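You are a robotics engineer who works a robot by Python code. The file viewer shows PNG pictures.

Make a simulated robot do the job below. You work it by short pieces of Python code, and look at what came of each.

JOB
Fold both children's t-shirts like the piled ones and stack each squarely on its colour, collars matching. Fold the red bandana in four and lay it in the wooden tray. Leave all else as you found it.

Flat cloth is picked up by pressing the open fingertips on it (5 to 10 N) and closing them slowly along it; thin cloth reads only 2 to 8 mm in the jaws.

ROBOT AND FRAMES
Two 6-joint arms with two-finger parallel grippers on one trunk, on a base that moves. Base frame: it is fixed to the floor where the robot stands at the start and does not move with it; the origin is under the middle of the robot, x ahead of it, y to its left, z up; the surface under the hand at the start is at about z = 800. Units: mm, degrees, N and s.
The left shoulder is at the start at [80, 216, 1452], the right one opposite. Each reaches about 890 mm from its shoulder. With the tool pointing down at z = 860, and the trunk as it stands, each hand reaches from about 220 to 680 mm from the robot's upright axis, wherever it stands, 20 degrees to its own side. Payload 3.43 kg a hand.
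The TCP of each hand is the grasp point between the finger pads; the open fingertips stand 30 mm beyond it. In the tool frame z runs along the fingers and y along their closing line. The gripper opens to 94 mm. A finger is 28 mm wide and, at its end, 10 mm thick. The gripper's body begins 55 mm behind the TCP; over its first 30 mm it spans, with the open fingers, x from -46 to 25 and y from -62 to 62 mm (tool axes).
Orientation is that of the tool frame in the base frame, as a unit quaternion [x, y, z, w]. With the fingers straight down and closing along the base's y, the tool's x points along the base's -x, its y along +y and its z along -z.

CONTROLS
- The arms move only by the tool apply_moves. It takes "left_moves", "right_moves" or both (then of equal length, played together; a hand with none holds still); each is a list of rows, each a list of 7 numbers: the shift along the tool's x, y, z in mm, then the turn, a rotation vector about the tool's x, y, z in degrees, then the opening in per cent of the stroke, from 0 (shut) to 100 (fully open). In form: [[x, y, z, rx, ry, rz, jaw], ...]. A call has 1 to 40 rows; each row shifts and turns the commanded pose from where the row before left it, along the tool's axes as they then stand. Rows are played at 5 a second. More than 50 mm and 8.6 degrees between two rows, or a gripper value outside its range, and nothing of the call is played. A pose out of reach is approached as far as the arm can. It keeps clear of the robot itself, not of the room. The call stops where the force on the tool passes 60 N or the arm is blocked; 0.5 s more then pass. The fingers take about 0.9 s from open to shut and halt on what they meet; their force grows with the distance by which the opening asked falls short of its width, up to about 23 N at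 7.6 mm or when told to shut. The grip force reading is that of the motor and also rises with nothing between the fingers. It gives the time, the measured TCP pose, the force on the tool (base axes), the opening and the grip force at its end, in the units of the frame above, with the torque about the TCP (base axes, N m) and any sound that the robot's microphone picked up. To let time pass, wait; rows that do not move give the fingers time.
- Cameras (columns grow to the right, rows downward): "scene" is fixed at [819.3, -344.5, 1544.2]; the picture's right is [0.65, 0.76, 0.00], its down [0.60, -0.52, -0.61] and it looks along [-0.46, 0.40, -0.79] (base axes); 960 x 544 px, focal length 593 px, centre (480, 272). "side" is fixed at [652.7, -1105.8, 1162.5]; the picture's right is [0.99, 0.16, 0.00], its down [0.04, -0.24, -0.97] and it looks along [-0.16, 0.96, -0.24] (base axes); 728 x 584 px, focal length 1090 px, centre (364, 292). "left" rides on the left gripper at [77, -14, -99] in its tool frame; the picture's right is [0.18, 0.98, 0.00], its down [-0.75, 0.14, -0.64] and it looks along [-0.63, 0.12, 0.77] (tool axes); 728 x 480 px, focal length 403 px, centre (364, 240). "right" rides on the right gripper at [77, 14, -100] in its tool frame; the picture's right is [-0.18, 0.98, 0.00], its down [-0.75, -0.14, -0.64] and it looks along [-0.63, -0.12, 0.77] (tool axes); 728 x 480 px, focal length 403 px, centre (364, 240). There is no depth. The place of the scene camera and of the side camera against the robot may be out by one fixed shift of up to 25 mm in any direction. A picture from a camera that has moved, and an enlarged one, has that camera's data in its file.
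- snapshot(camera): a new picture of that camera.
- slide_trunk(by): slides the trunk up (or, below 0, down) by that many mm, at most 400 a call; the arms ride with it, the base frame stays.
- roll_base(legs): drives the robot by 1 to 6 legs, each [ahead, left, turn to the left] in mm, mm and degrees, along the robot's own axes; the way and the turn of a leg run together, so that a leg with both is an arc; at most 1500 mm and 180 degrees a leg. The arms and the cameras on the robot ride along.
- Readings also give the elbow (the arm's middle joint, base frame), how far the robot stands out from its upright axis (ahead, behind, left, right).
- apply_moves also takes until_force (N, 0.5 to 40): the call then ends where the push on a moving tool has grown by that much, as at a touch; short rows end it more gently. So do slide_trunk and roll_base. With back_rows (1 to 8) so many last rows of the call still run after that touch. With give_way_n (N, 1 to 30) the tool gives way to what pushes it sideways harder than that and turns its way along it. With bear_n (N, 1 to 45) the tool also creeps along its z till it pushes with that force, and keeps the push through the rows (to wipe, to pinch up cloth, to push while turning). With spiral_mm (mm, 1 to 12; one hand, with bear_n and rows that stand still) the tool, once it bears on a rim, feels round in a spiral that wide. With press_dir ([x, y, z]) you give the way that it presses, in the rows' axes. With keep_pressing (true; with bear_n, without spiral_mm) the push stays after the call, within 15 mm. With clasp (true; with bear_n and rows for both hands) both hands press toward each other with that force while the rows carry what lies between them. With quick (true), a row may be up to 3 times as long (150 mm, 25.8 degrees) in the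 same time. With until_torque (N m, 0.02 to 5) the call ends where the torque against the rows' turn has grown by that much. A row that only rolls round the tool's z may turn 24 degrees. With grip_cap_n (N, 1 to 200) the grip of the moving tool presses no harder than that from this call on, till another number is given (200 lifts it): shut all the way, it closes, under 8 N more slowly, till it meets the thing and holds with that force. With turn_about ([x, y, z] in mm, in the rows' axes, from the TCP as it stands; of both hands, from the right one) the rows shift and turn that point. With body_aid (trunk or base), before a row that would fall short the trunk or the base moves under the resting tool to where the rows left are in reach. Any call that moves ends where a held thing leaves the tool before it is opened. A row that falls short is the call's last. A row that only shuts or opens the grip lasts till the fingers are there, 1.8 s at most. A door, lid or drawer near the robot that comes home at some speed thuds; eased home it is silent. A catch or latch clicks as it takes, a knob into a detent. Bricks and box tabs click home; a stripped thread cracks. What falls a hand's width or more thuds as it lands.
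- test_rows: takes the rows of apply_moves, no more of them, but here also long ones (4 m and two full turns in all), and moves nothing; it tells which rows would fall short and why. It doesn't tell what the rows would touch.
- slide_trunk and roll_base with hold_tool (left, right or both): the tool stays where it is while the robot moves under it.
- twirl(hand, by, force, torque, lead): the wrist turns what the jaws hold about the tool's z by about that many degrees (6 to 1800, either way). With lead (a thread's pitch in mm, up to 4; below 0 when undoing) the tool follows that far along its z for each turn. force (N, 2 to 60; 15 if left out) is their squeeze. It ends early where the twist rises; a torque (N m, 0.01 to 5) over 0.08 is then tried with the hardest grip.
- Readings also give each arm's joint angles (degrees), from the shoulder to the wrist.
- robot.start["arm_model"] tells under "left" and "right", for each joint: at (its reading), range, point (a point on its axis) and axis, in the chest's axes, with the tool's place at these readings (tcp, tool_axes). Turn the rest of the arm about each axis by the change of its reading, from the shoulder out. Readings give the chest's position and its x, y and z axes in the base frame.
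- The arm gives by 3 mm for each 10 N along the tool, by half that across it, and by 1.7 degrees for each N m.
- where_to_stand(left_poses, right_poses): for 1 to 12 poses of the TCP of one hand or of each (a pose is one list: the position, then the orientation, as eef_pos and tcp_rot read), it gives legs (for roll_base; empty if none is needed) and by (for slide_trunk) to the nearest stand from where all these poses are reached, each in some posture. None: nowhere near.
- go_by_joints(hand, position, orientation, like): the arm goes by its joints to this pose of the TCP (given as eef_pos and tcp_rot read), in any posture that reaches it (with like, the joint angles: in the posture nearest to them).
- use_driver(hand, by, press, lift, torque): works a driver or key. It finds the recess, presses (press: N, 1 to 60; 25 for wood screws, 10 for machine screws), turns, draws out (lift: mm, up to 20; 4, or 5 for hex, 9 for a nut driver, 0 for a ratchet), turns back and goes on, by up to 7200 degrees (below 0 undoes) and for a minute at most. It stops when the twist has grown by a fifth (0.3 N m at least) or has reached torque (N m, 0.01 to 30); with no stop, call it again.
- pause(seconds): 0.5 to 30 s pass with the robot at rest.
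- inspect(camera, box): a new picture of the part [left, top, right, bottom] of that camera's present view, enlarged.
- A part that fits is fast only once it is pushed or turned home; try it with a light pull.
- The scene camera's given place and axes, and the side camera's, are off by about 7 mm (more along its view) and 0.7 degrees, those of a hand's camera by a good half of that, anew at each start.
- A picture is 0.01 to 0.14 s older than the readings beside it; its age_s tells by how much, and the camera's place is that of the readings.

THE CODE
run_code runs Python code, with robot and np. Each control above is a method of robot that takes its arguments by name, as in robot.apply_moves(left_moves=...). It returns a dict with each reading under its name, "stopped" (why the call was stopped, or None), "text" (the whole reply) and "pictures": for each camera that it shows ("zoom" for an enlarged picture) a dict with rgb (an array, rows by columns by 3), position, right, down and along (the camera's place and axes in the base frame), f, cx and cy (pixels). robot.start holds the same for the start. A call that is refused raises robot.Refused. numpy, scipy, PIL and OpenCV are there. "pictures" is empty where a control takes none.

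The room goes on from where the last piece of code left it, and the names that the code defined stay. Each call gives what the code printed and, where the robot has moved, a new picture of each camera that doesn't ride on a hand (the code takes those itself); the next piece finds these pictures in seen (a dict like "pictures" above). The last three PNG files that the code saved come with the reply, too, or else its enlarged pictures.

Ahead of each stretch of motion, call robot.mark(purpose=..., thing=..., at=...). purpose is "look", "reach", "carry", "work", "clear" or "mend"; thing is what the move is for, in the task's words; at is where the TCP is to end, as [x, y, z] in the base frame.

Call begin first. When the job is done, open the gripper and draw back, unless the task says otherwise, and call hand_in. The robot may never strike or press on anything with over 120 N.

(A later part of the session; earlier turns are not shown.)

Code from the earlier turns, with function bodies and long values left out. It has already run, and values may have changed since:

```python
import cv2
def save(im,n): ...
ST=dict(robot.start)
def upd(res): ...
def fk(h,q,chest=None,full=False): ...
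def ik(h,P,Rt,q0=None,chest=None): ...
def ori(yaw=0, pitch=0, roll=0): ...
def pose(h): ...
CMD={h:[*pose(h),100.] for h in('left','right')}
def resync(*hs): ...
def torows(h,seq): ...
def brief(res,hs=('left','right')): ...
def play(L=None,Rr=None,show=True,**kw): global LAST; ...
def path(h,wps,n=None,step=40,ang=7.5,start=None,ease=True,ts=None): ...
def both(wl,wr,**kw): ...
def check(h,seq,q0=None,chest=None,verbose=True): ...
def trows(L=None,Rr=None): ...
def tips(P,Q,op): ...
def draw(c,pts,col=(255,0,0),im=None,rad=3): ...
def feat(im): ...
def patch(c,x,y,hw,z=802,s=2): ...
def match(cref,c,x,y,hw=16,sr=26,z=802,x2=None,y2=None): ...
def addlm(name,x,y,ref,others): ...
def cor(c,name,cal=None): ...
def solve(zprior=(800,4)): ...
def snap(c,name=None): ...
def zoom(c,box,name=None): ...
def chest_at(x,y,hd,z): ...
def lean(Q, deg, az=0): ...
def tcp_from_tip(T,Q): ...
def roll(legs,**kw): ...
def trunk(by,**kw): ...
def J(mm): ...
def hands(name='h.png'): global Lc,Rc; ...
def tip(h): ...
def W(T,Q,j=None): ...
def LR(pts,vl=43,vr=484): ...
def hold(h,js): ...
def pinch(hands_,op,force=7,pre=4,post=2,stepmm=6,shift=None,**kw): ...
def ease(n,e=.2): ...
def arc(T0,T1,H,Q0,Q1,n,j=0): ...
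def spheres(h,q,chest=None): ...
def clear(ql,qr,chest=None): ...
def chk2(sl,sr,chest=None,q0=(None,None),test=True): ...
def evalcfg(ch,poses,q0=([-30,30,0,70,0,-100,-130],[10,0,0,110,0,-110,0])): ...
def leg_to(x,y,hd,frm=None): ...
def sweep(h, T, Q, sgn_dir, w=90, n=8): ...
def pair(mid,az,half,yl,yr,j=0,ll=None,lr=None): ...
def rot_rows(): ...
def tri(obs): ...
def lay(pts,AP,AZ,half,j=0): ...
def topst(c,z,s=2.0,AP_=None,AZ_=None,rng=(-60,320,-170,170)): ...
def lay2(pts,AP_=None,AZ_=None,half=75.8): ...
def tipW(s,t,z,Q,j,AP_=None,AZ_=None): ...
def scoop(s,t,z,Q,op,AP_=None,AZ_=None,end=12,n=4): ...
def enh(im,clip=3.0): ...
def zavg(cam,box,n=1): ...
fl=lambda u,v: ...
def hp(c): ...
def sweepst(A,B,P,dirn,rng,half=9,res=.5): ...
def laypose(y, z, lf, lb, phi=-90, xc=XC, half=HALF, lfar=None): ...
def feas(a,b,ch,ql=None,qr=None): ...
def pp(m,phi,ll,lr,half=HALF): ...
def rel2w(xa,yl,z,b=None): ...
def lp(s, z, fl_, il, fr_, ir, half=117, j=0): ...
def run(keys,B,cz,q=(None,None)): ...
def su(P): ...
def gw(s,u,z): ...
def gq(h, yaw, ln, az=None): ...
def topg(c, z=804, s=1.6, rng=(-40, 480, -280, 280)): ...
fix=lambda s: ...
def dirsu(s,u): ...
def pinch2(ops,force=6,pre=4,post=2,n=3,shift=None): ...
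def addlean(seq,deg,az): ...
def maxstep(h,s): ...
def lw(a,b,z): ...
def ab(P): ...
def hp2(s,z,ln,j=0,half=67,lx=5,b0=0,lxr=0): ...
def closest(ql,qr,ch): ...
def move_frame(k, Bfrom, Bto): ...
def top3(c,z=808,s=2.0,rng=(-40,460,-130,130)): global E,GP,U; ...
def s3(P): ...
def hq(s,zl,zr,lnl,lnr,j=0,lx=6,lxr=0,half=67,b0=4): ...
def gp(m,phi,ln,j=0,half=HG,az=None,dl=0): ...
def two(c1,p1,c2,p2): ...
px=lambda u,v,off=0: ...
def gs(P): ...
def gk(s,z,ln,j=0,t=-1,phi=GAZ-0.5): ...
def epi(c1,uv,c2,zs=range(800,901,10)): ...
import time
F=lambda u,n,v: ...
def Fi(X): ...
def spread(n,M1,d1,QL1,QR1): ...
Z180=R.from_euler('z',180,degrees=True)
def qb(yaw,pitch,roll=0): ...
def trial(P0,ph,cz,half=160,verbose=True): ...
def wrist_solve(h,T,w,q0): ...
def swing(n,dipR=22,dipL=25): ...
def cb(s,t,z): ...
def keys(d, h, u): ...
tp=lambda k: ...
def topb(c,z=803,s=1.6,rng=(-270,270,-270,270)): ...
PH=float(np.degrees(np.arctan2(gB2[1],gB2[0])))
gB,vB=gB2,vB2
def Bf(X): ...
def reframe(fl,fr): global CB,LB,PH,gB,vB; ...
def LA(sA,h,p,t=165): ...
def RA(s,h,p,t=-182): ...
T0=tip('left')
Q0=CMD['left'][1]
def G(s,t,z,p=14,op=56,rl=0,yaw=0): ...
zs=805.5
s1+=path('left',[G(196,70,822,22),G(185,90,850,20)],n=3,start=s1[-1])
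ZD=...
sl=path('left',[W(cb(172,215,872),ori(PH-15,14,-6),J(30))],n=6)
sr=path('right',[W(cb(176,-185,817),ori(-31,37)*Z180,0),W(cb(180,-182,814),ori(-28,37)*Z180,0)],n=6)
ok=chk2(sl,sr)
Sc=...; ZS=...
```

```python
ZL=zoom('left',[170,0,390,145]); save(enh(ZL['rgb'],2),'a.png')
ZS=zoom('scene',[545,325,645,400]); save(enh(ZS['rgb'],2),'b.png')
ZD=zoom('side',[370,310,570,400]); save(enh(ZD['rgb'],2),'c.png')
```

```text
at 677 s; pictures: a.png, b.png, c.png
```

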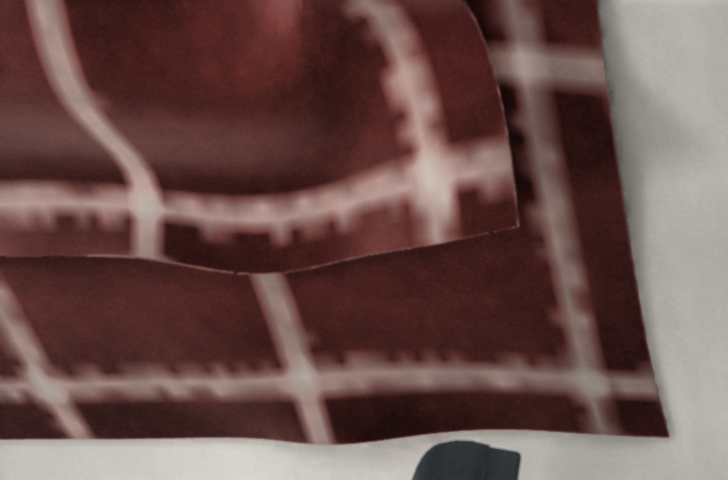

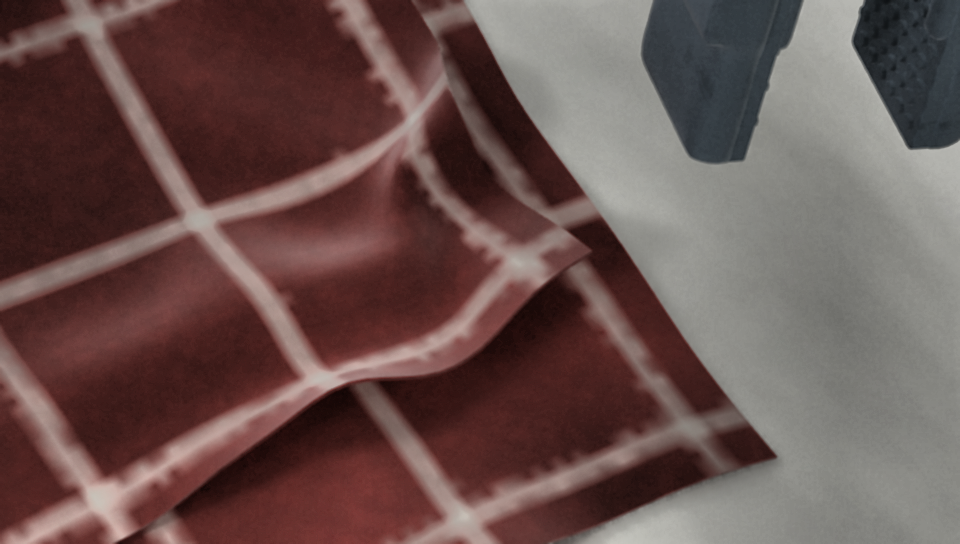

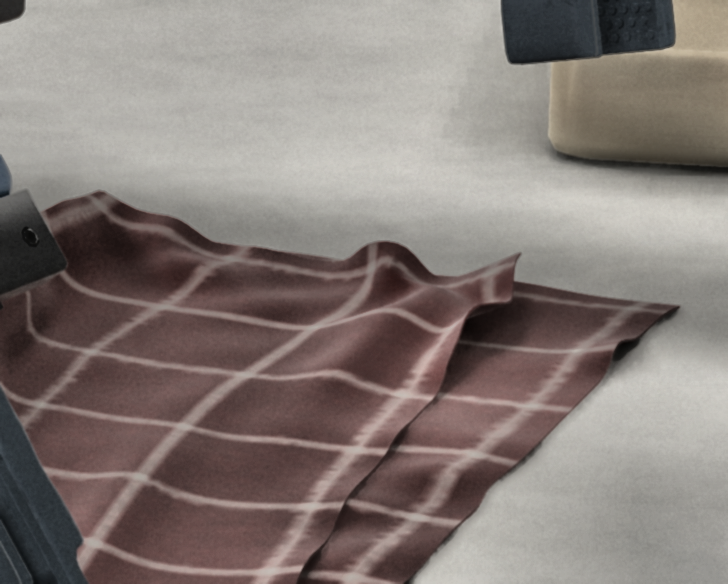

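```python
for nm,a,b in [('tip',(591,252),(519,227)),('cx',(521,262),(432,180)),('c7',(322,378),(145,208)),('c7e',(338,388),(150,258)),('low',(777,458),(669,436)),('lowx',(692,428),(591,384)),('mid',(440,372),(265,273))]:
    X,r_=tri([(ZS,a),(ZL,b)]); print(nm,Bf(X),r_)
for nm,a,b in [('tip',(591,252),(520,253)),('r1c8',(412,122),(373,260)),('r1c7',(197,219),(318,325)),('c7',(322,378),(445,330)),('low',(777,458),(680,307))]:
    X,r_=tri([(ZS,a),(ZD,b)]); print(nm,Bf(X),r_)
Z2=zoom('scene',[480,275,600,345]); save(enh(Z2['rgb'],2),'a.png')
Sd=snap('side'); X,r_=tri([(Sc,(565,286)),(Sd,(398,328))]); print('loop',Bf(X),r_)
```

```text
tip [160.6 191.7 816.1] [0.8 0.8]
cx [155.7 180.  812.7] [0.8 0.8]
c7 [160.  135.1 809.2] [0.9 0.9]
c7e [165.  135.3 813.6] [1.1 1.1]
low [205.7 206.1 801.5] [0.3 0.3]
lowx [194.6 194.7 802.9] [0.5 0.5]
mid [168.8 153.  813.5] [0.4 0.4]
tip [159.2 192.  813.8] [0. 0.]
r1c8 [118.3 177.5 809.8] [0.5 0.5]
r1c7 [117.5 132.1 802.4] [0.5 0.5]
c7 [156.5 135.9 804.9] [1. 1.]
low [204.9 206.9 799.2] [0. 0.]
loop [ 21.3 197.7 812.4] [1.9 1.9]
at 677 s; pictures: a.png
```

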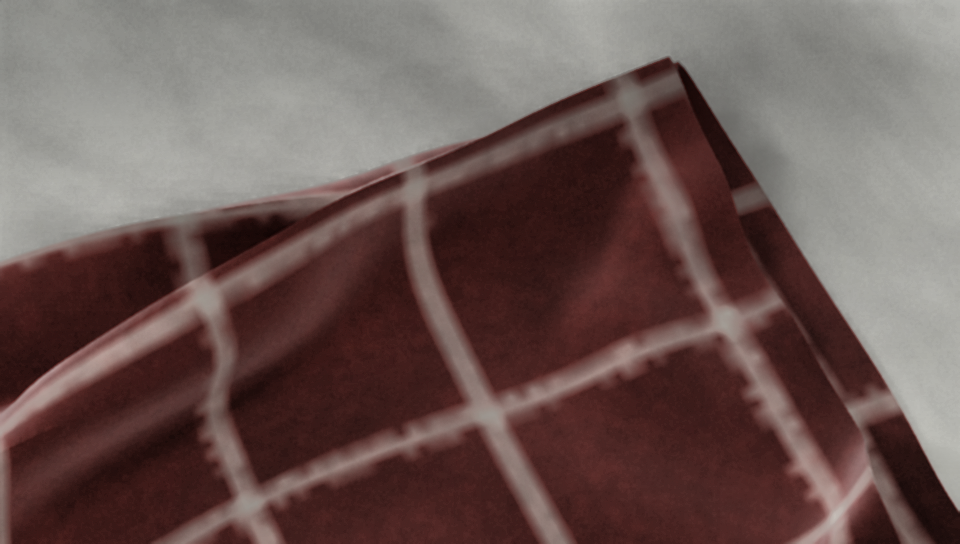

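```python
resync('left'); op=32
Tg=cb(156.5,172,808.5); QB=gq('left',PH+5,4)
sl=path('left',[W(Tg+[0,8,45],gq('left',PH+25,7),J(op)),W(Tg+[0,0,20],QB,J(op)),W(Tg,QB,J(op))],step=25,ang=8); print(check('left',sl)[0],maxstep('left',sl))
robot.mark(purpose='reach',thing='red bandana',at=[float(v) for v in tcp_from_tip(Tg,QB)])
r=play(sl,None)
Lc=snap('left'); save(cv2.resize(enh(Lc['rgb'],2)[40:330,200:560],None,fx=3,fy=3),'a.png'); print(Bf(tip('left')))
ZS=zoom('scene',[545,325,645,400]); save(enh(ZS['rgb'],2),'b.png')
```

```text
left n 11 worst 0.0 min [-23.  24.   0.  57.  -4. -91. -76.] max [-14.  29.   0.  76.   9. -82. -17.] maxstep 8.3
8.08237103831748e-12 (np.float64(17.1), np.float64(8.2))
t 679.4 stopped: None
  left [615.4  29.9 838.8] z-ax [ 0.07 -0.01 -1.  ] y-ax [ 0.98 -0.2   0.07] F [1.0, -0.7, 0.0] open 32.3 grip 0.1 q [-23.0, 29.1, 0.0, 57.3, -1.3, -82.6, -75.1] err [ 0.4 -0.7  0.4]
[157.  171.6 808.9]
at 680 s; pictures: scene, side, a.png, b.png
```

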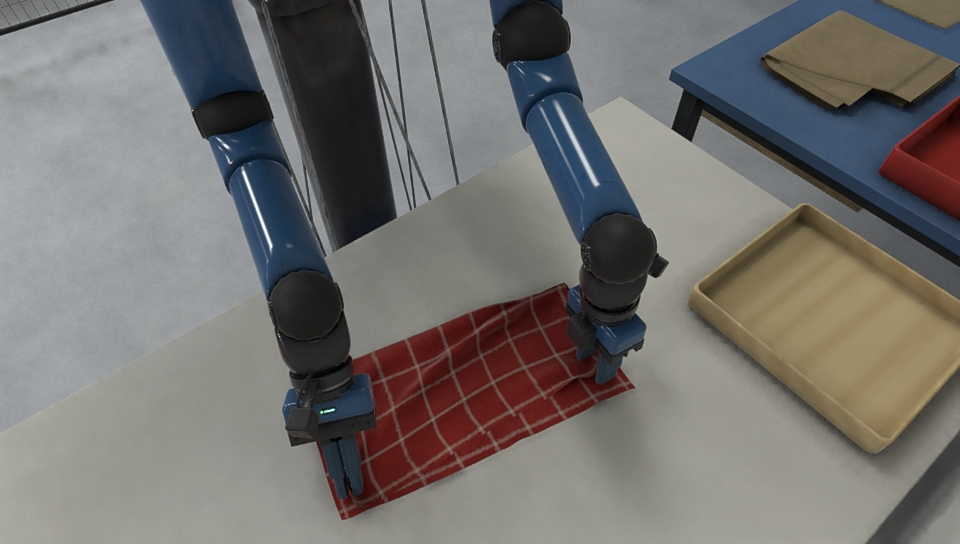

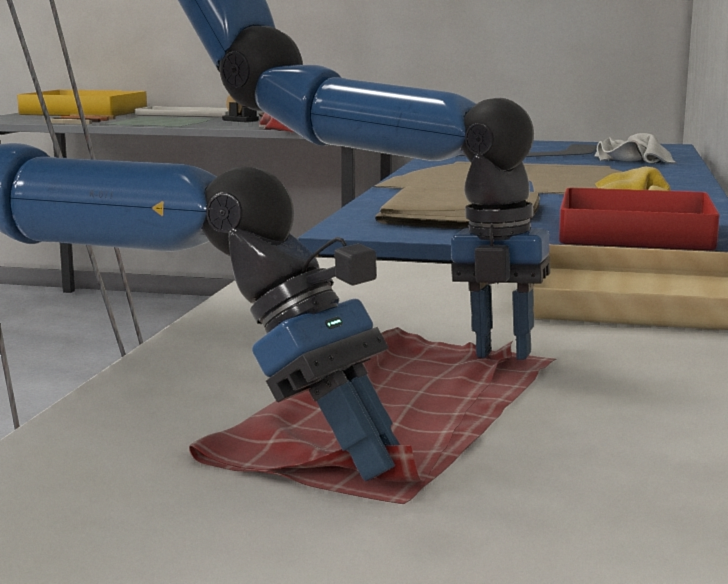

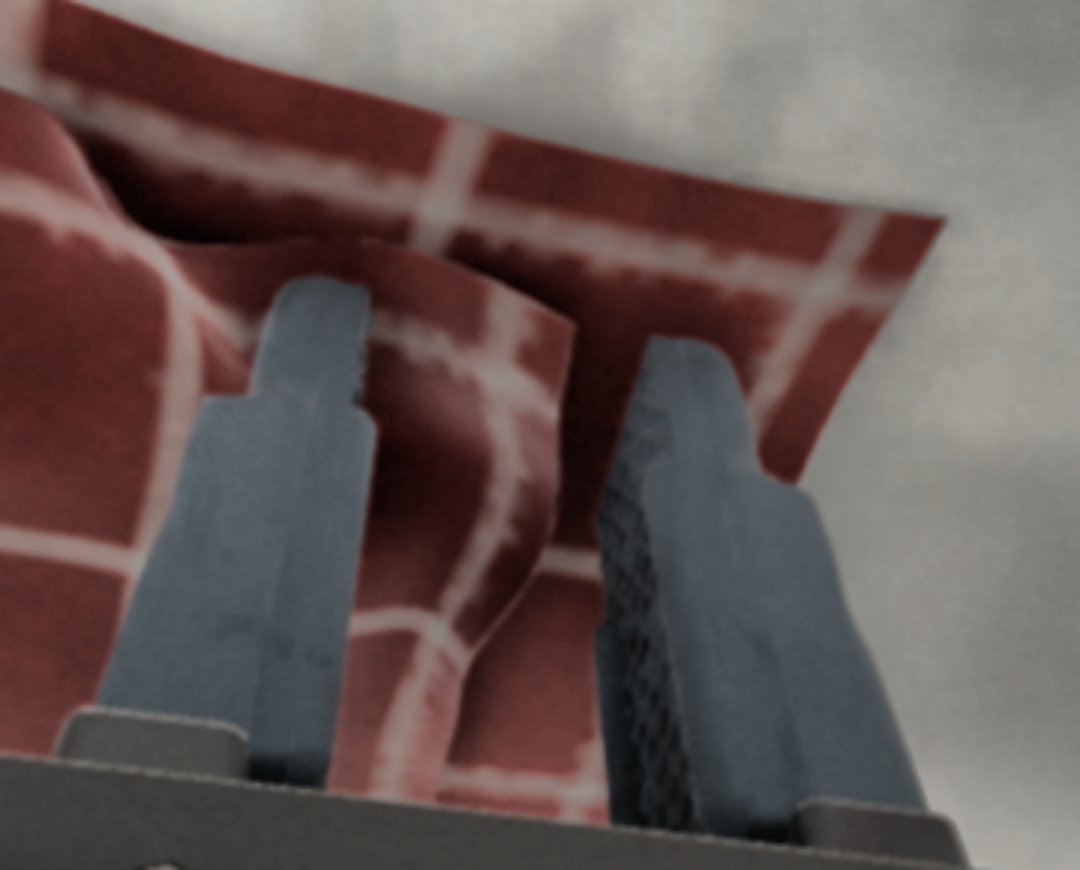

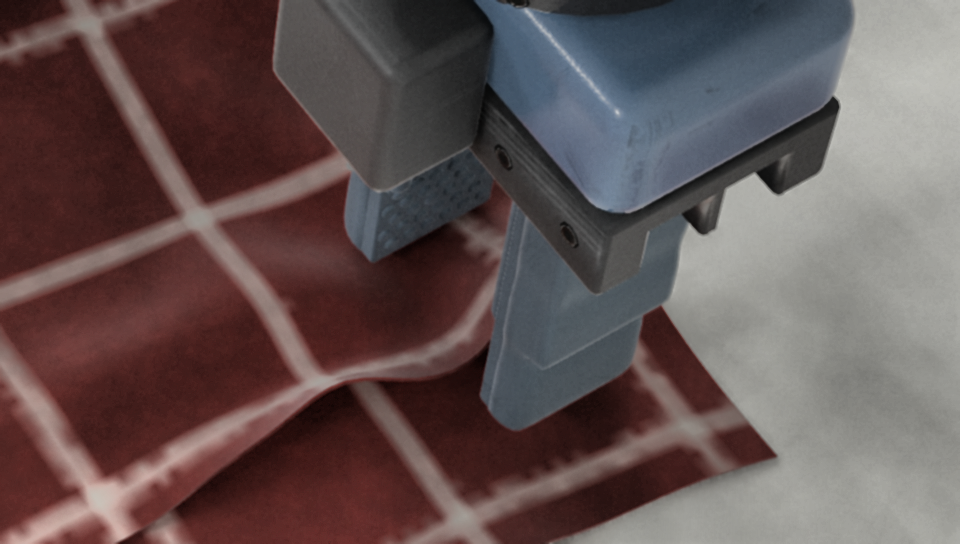

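```python
cd=np.array([np.cos(np.radians(PH+5)),np.sin(np.radians(PH+5)),0])
pinch2({'left':op},force=5,shift={'left':-cd*op/2})
Lc=snap('left'); save(cv2.resize(enh(Lc['rgb'],2)[40:330,200:560],None,fx=3,fy=3),'a.png'); print(Bf(tip('left')))
```

```text
t 683.5 stopped: None
  left [600.2  32.1 833.5] z-ax [ 0.07 -0.01 -1.  ] y-ax [ 0.98 -0.2   0.07] F [1.9, -1.3, 6.2] open 1.9 grip 23.0 q [-23.5, 26.0, 0.0, 61.2, -1.2, -83.1, -74.6] err [ 0.8 -1.7 -4.9]
[142.  169.3 803.6]
at 684 s; pictures: scene, side, a.png
```

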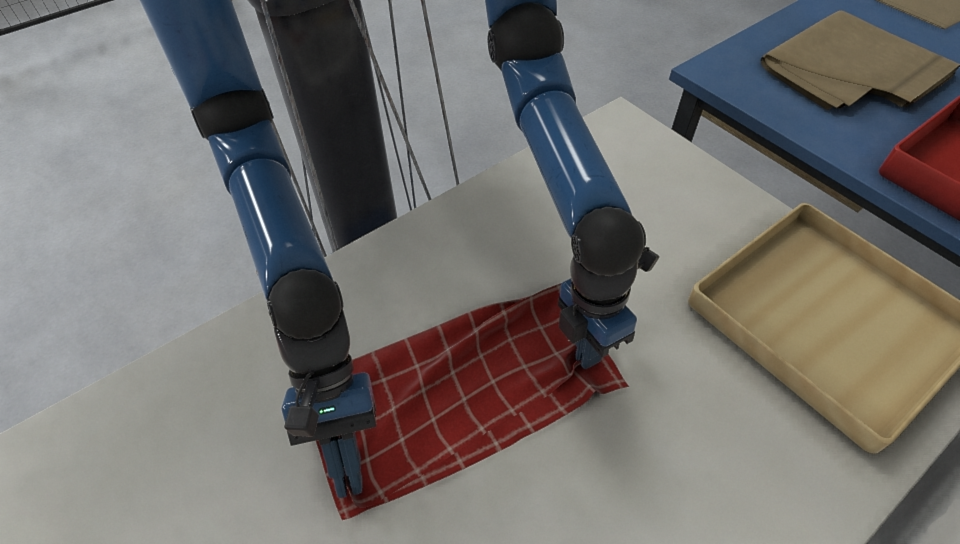

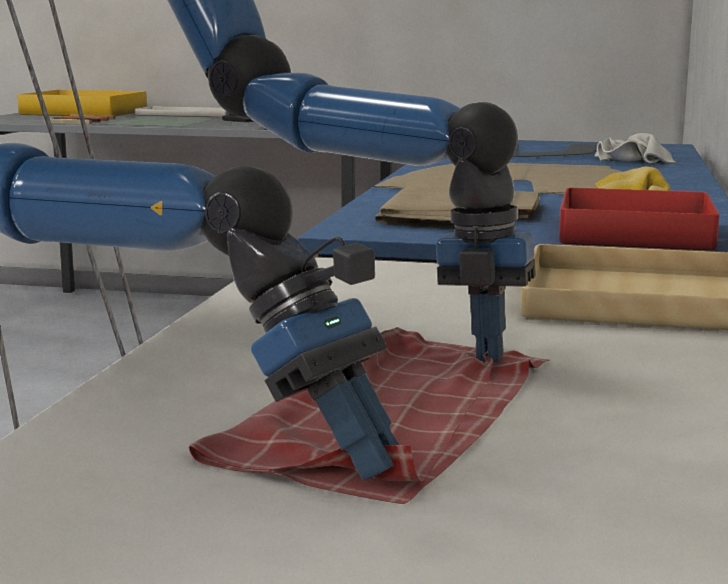

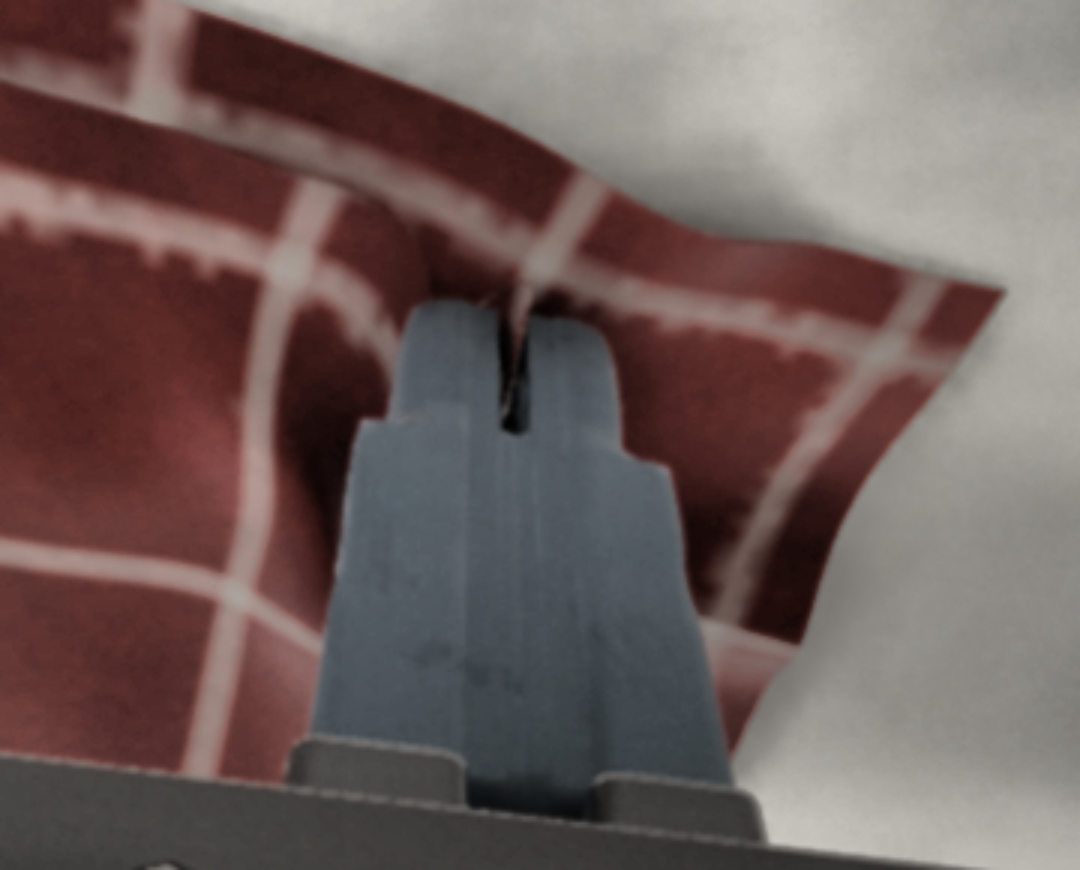

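```python
T0=tip('left'); Q0=CMD['left'][1]
robot.mark(purpose='work',thing='red bandana',at=[float(v) for v in tcp_from_tip(cb(178,181,812),Q0)])
play(path('left',[W(T0+gB*2+[0,0,16],Q0,0)],n=3),None)
Lc=snap('left'); save(cv2.resize(enh(Lc['rgb'],2)[20:330,200:560],None,fx=3,fy=3),'a.png'); print(Bf(tip('left')))
ZS=zoom('scene',[545,325,645,410]); save(enh(ZS['rgb'],2),'b.png'); ZD=zoom('side',[420,320,570,400]); save(enh(ZD['rgb'],2),'c.png')
```

```text
t 684.4 stopped: None
  left [600.9  32.7 849.8] z-ax [ 0.07 -0.01 -1.  ] y-ax [ 0.98 -0.2   0.07] F [0.2, -0.4, -0.4] open 1.9 grip 22.7 q [-23.4, 25.7, 0.0, 64.7, -1.3, -86.6, -74.7] err [-1.2  1.2  0.3]
[142.3 170.  819.9]
at 684 s; pictures: scene, side, a.png, b.png, c.png
```

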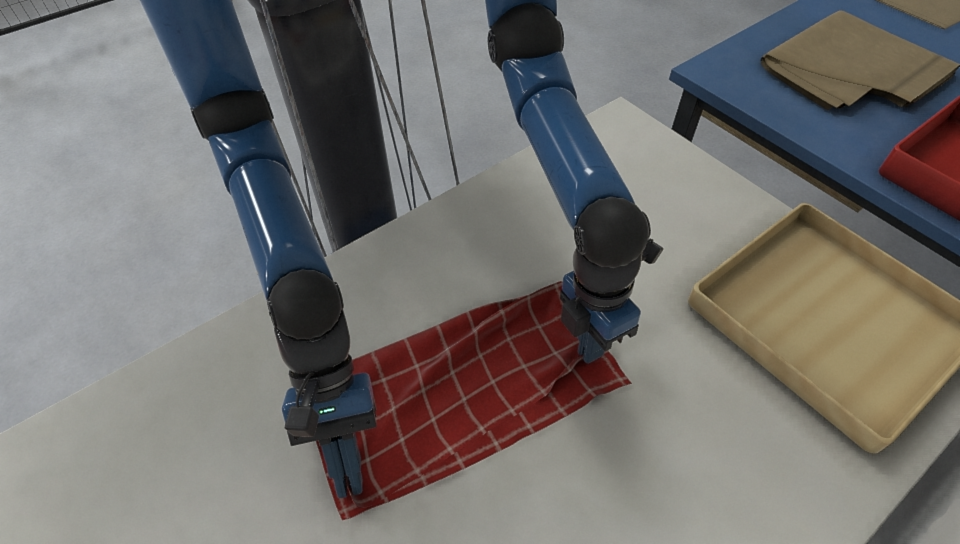

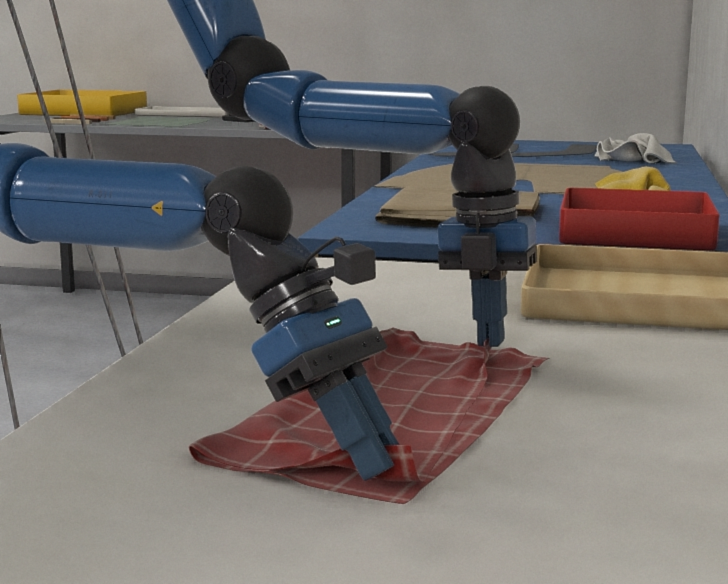

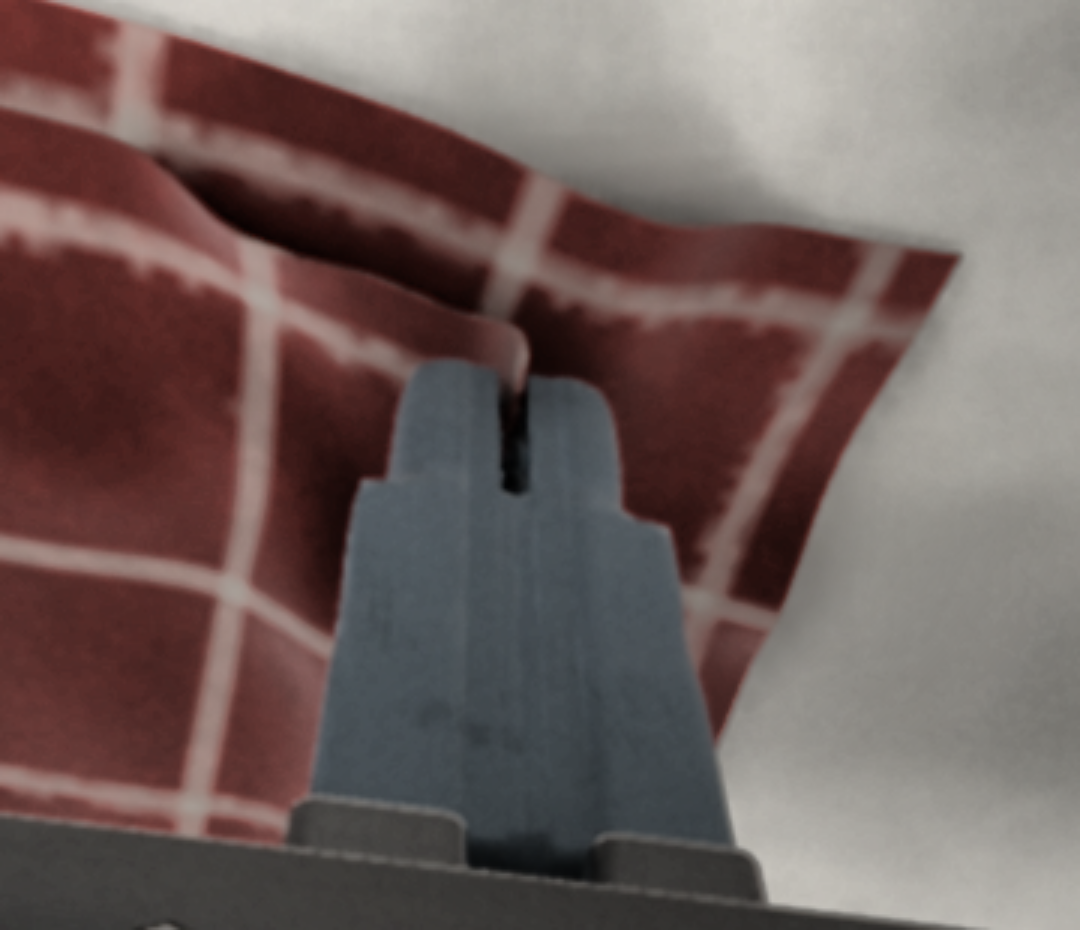

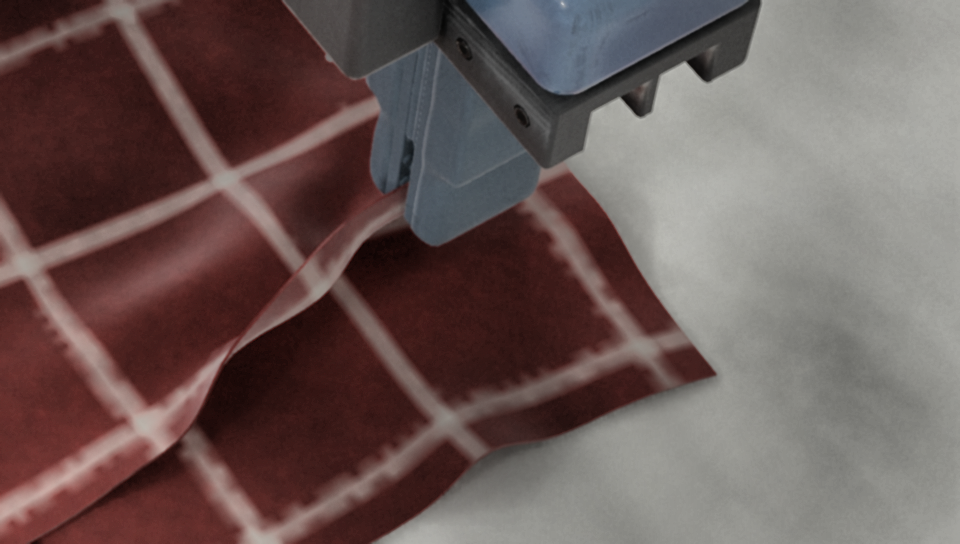

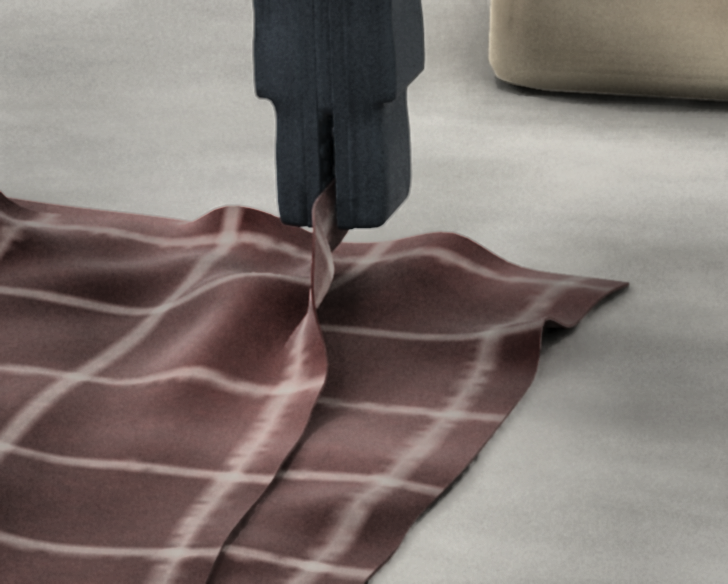

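```python
resync()
sl=path('left',[W(cb(165,174,828),gq('left',PH+3,10),0),W(cb(190,177,815),gq('left',PH+1,16),0)],n=7); print(check('left',sl)[0])
play(sl,None); time.sleep(.3); Sc=snap('scene'); save(topb(Sc),'t.png'); hands('h.png')
ZS=zoom('scene',[310,280,670,520]); save(enh(ZS['rgb'],2),'a.png')
```

```text
left n 7 worst 0.0 min [-23.  25.   0.  62.  -3. -86. -79.] max [-23.  26.   0.  66.  -1. -72. -75.] maxstep 3.7
6.253077278051365e-12
t 686.2 stopped: None
  left [643.3  27.5 843.5] z-ax [ 0.26 -0.07 -0.96] y-ax [ 0.93 -0.26  0.27] F [0.5, -1.4, -0.3] open 1.9 grip 22.8 q [-22.5, 25.9, 0.0, 61.9, -3.0, -72.3, -79.3] err [ 0.6 -0.1 -0.3]
at 686 s; pictures: scene, side, t.png, h.png, a.png
```

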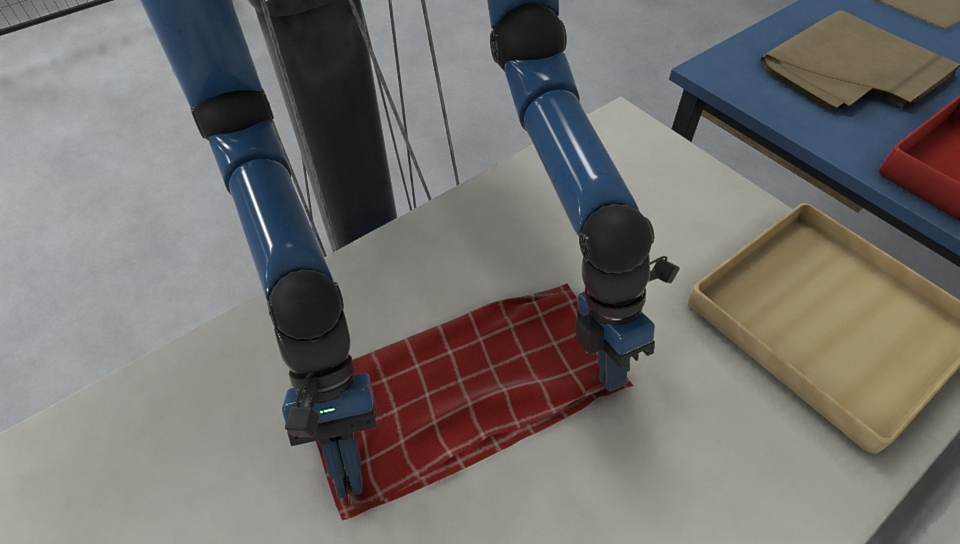

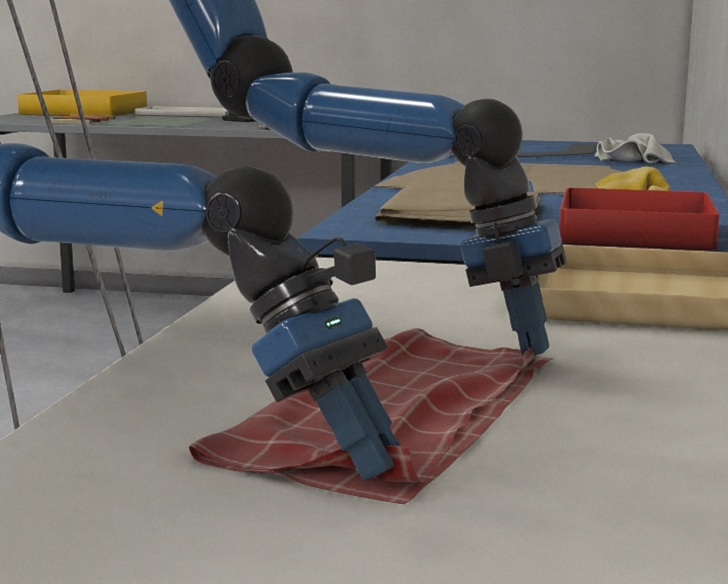

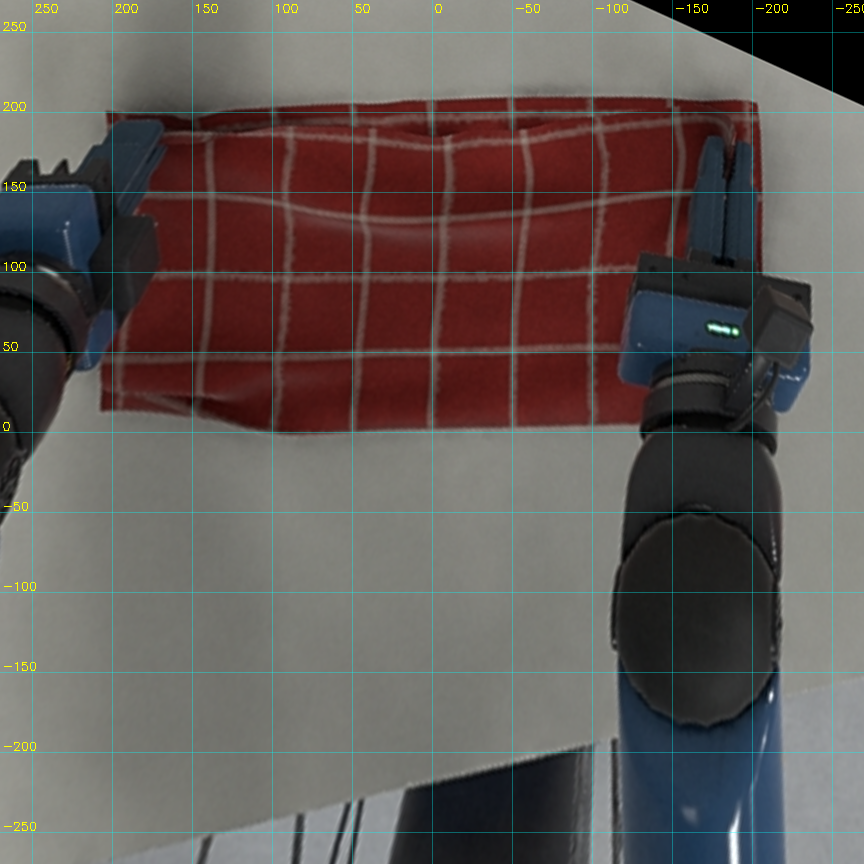

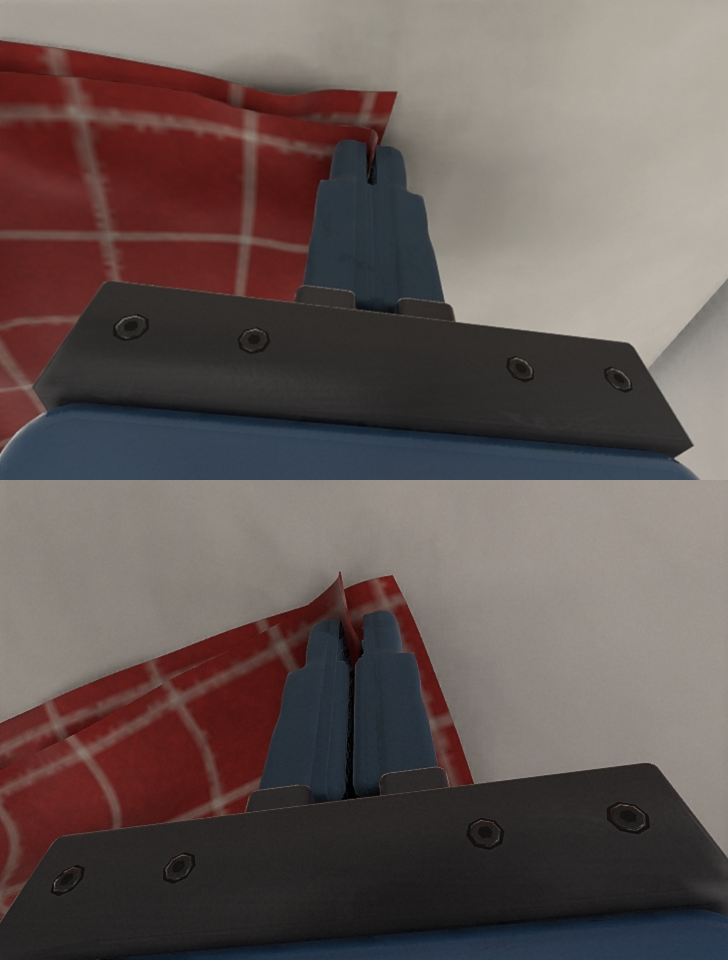

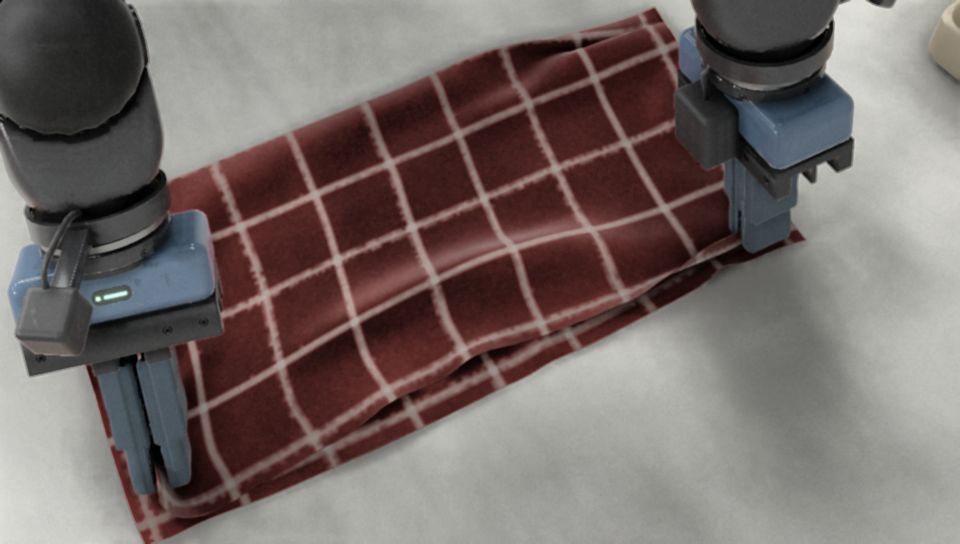

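```python
resync(); QL,QR=CMD['left'][1],CMD['right'][1]
pl=[(191,180,812,0),(192,181,811,0),(196,181,812,14),(200,181,812,18),(207,181,812,18),(215,181,813,18),(222,181,820,18),(222,178,840,20),(214,170,865,22),(200,158,888,24)]
pr=[(181,-183,814,0),(181,-183,814,0),(181,-186,814,14),(181,-190,814.5,18),(181,-199,814.5,18),(181,-209,814.5,18),(181,-219,818,18),(180,-226,836,20),(176,-228,862,22),(170,-226,886,24)]
sl=[W(cb(s,t,z),QL,J(j)) for s,t,z,j in pl]; sr=[W(cb(s,t,z),QR,J(j)) for s,t,z,j in pr]
ok=chk2(sl,sr)
if ok:
    robot.mark(purpose='clear',thing='red bandana',at=[float(v) for v in (sl[-1][0]+sr[-1][0])/2])
    play(sl,sr); time.sleep(.3); Sc=snap('scene'); save(topb(Sc),'t.png'); hands('h.png')
```

```text
left n 10 worst 0.0 min [-24.  26.   0.  52.  -3. -84. -80.] max [-22.  32.   0.  72.  -3. -68. -78.] maxstep 7.7
right n 10 worst 6.5 min [  12.   -7.    0.   97.   -9.  -67. -172.] max [  19.   -6.    0.  111.   -5.  -54. -165.] maxstep 5.2
clearance min 237 at 0 end 257
right hand would fall short: row 9 (row 9: joint 6 at its end (1 is at the shoulder); short by 27.0 mm and 1.0 degrees; the last pose is in reach with the trunk moved by 100.0 mm; with body_aid the robot looks for a place from which the rows are in reach)
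at 686 s; pictures: scene, side
```

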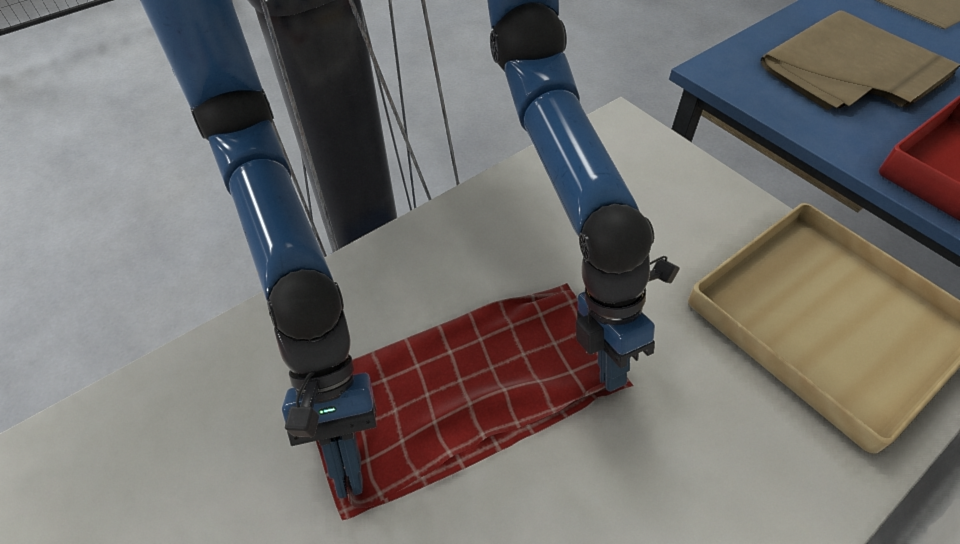

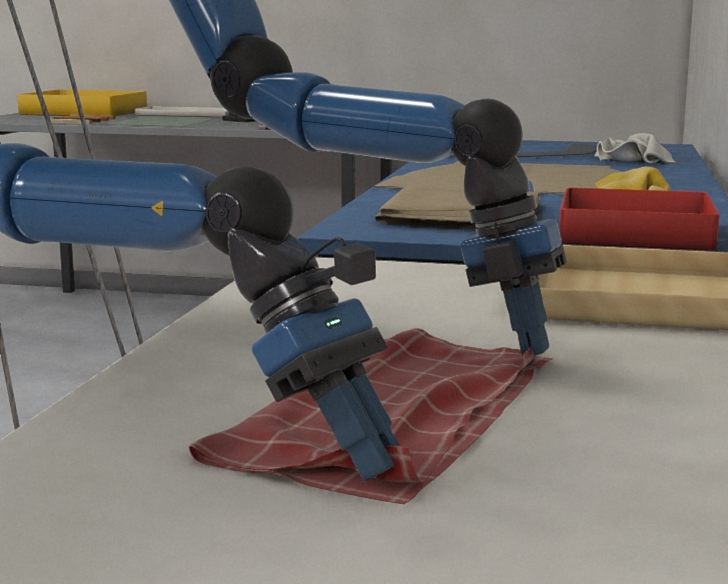

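```python
phi2=PH+90
def f2(t,z,lnl,lnr,j=0,sl_=24,sr_=181): return W(cb(sl_,t,z),gq('left',phi2,lnl),j),W(cb(sr_,t,z),gq('right',phi2,lnr),j)
for B in [(22,-400,35),(22,-400,45),(20,-450,40),(25,-360,35),(25,-380,25)]:
  for cz in (1400,1350):
    ch=chest_at(*B,cz); ql=np.array([0,0,0,110,0,-90,-50.]); qr=np.array([0,0,0,110,0,-90,-120.]); o=[]
    for t,z,l1,l2 in [(-188,803,4,4),(-120,915,15,15),(0,945,25,25),(120,905,28,30),(185,815,22,30),(215,815,22,32)]:
        a,b=f2(t,z,l1,l2); e1,e2,c,ql,qr=feas(a,b,ch,ql,qr); o.append((round(e1),round(e2),round(c)))
    print(B,cz,o,ql.round(),qr.round())
```

```text
(22, -400, 35) 1400 [(0, 0, 20), (0, 0, 28), (0, 0, 36), (0, 0, 46), (0, 28, 47), (0, 46, 49)] [-13.  37.   0.  41. -19. -65. -32.] [ -15.   51.    0.   12.   20.  -31. -127.]
(22, -400, 35) 1350 [(0, 0, 21), (10, 0, 35), (0, 0, 39), (0, 0, 47), (0, 5, 52), (0, 23, 50)] [-13.  34.   0.  55. -18. -76. -36.] [ -15.   55.    0.   12.   19.  -37. -125.]
(22, -400, 45) 1400 [(0, 0, 13), (0, 0, 24), (0, 0, 34), (0, 0, 45), (0, 0, 54), (10, 16, 57)] [-23.  52.   0.  12. -22. -51. -27.] [  -4.   50.    0.   12.   22.  -33. -129.]
(22, -400, 45) 1350 [(0, 0, 14), (0, 0, 29), (0, 0, 37), (0, 0, 46), (0, 0, 54), (0, 0, 55)] [-24.  46.   0.  34. -19. -67. -33.] [  -4.   46.    0.   30.   17.  -48. -123.]
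(20, -450, 40) 1400 [(0, 0, 28), (0, 0, 34), (0, 0, 41), (0, 0, 50), (0, 43, 48), (12, 62, 58)] [-14.  52.   0.  12. -21. -49. -31.] [ -13.   52.    0.   12.   18.  -29. -122.]
(20, -450, 40) 1350 [(0, 0, 29), (0, 0, 37), (0, 0, 43), (0, 0, 50), (0, 20, 50), (0, 39, 51)] [-14.  47.   0.  33. -18. -65. -37.] [ -12.   56.    0.   12.   17.  -34. -121.]
(25, -360, 35) 1400 [(0, 0, 9), (0, 0, 20), (0, 0, 32), (0, 0, 42), (0, 4, 53), (0, 22, 49)] [-17.  33.   0.  49. -19. -70. -29.] [ -13.   51.    0.   12.   23.  -33. -131.]
(25, -360, 35) 1350 [(0, 0, 10), (13, 0, 28), (0, 0, 35), (0, 0, 43), (0, 0, 54), (0, 0, 55)] [-17.  31.   0.  61. -18. -80. -33.] [ -12.   51.    0.   20.   20.  -44. -127.]
(25, -380, 25) 1400 [(0, 0, 19), (0, 0, 27), (0, 0, 35), (0, 0, 45), (0, 45, 44), (0, 64, 50)] [ -5.  25.   0.  61. -18. -74. -34.] [ -24.   52.    0.   12.   20.  -30. -127.]
(25, -380, 25) 1350 [(0, 0, 20), (21, 0, 38), (5, 0, 39), (0, 0, 45), (0, 23, 48), (0, 41, 49)] [ -5.  24.   0.  72. -18. -83. -37.] [ -24.   56.    0.   12.   19.  -35. -126.]
at 686 s; pictures: none, as the robot has not moved
```

```python
B2=(21,-420,45); B1=tuple(ST['robot x, y, heading'])
a,b=f2(-192,935,10,10,J(30),21,184); a=move_frame(a,B2,B1); b=move_frame(b,B2,B1); print(tp(a).round(),tp(b).round())
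sl=[W(cb(s,t,z),QL,J(j)) for s,t,z,j in pl[:7]]; sr=[W(cb(s,t,z),QR,J(j)) for s,t,z,j in pr[:7]]
wl=[W(cb(220,174,852),QL,J(20)),a]; wr=[W(cb(178,-222,852),ori(-36,33)*Z180,J(20)),b]
n=max(len(path('left',wl,start=sl[-1],step=36)),len(path('right',wr,start=sr[-1],step=36)))
sl+=path('left',wl,start=sl[-1],n=n); sr+=path('right',wr,start=sr[-1],n=n)
print(maxstep('left',sl),maxstep('right',sr)); ok=chk2(sl,sr)
if ok:
    robot.mark(purpose='clear',thing='red bandana',at=[float(v) for v in (sl[-1][0]+sr[-1][0])/2])
    play(sl,sr); time.sleep(.3); Sc=snap('scene'); save(topb(Sc),'t.png'); hands('h.png')
```

```text
[ 385. -120.  935.] [ 456. -268.  935.]
(np.float64(42.7), np.float64(3.6)) (np.float64(15.7), np.float64(4.1))
left n 21 worst 0.0 min [ -58.   19.    0.   52.  -11. -114.  -80.] max [-22.  32.   0.  96.  -3. -68.  -7.] maxstep 8.1
right n 21 worst 0.9 min [  12.   -6.    0.   97.  -10. -113. -172.] max [  18.    2.    0.  120.    8.  -54. -133.] maxstep 5.6
clearance min 26 at 20 end 26
left hand would fall short: row 21 (row 21: the arm would meet the robot's body; short by 13.0 mm and 1.0 degrees; no clear posture reaches the last pose from here; it does with the base -100.0 mm ahead and 0.0 to the left; it does with the tool turned by [-6.0, 14.0, 0.0] degrees about the base axes; with body_aid the robot looks for a place from which the rows are in reach)
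at 686 s; pictures: scene, side
```

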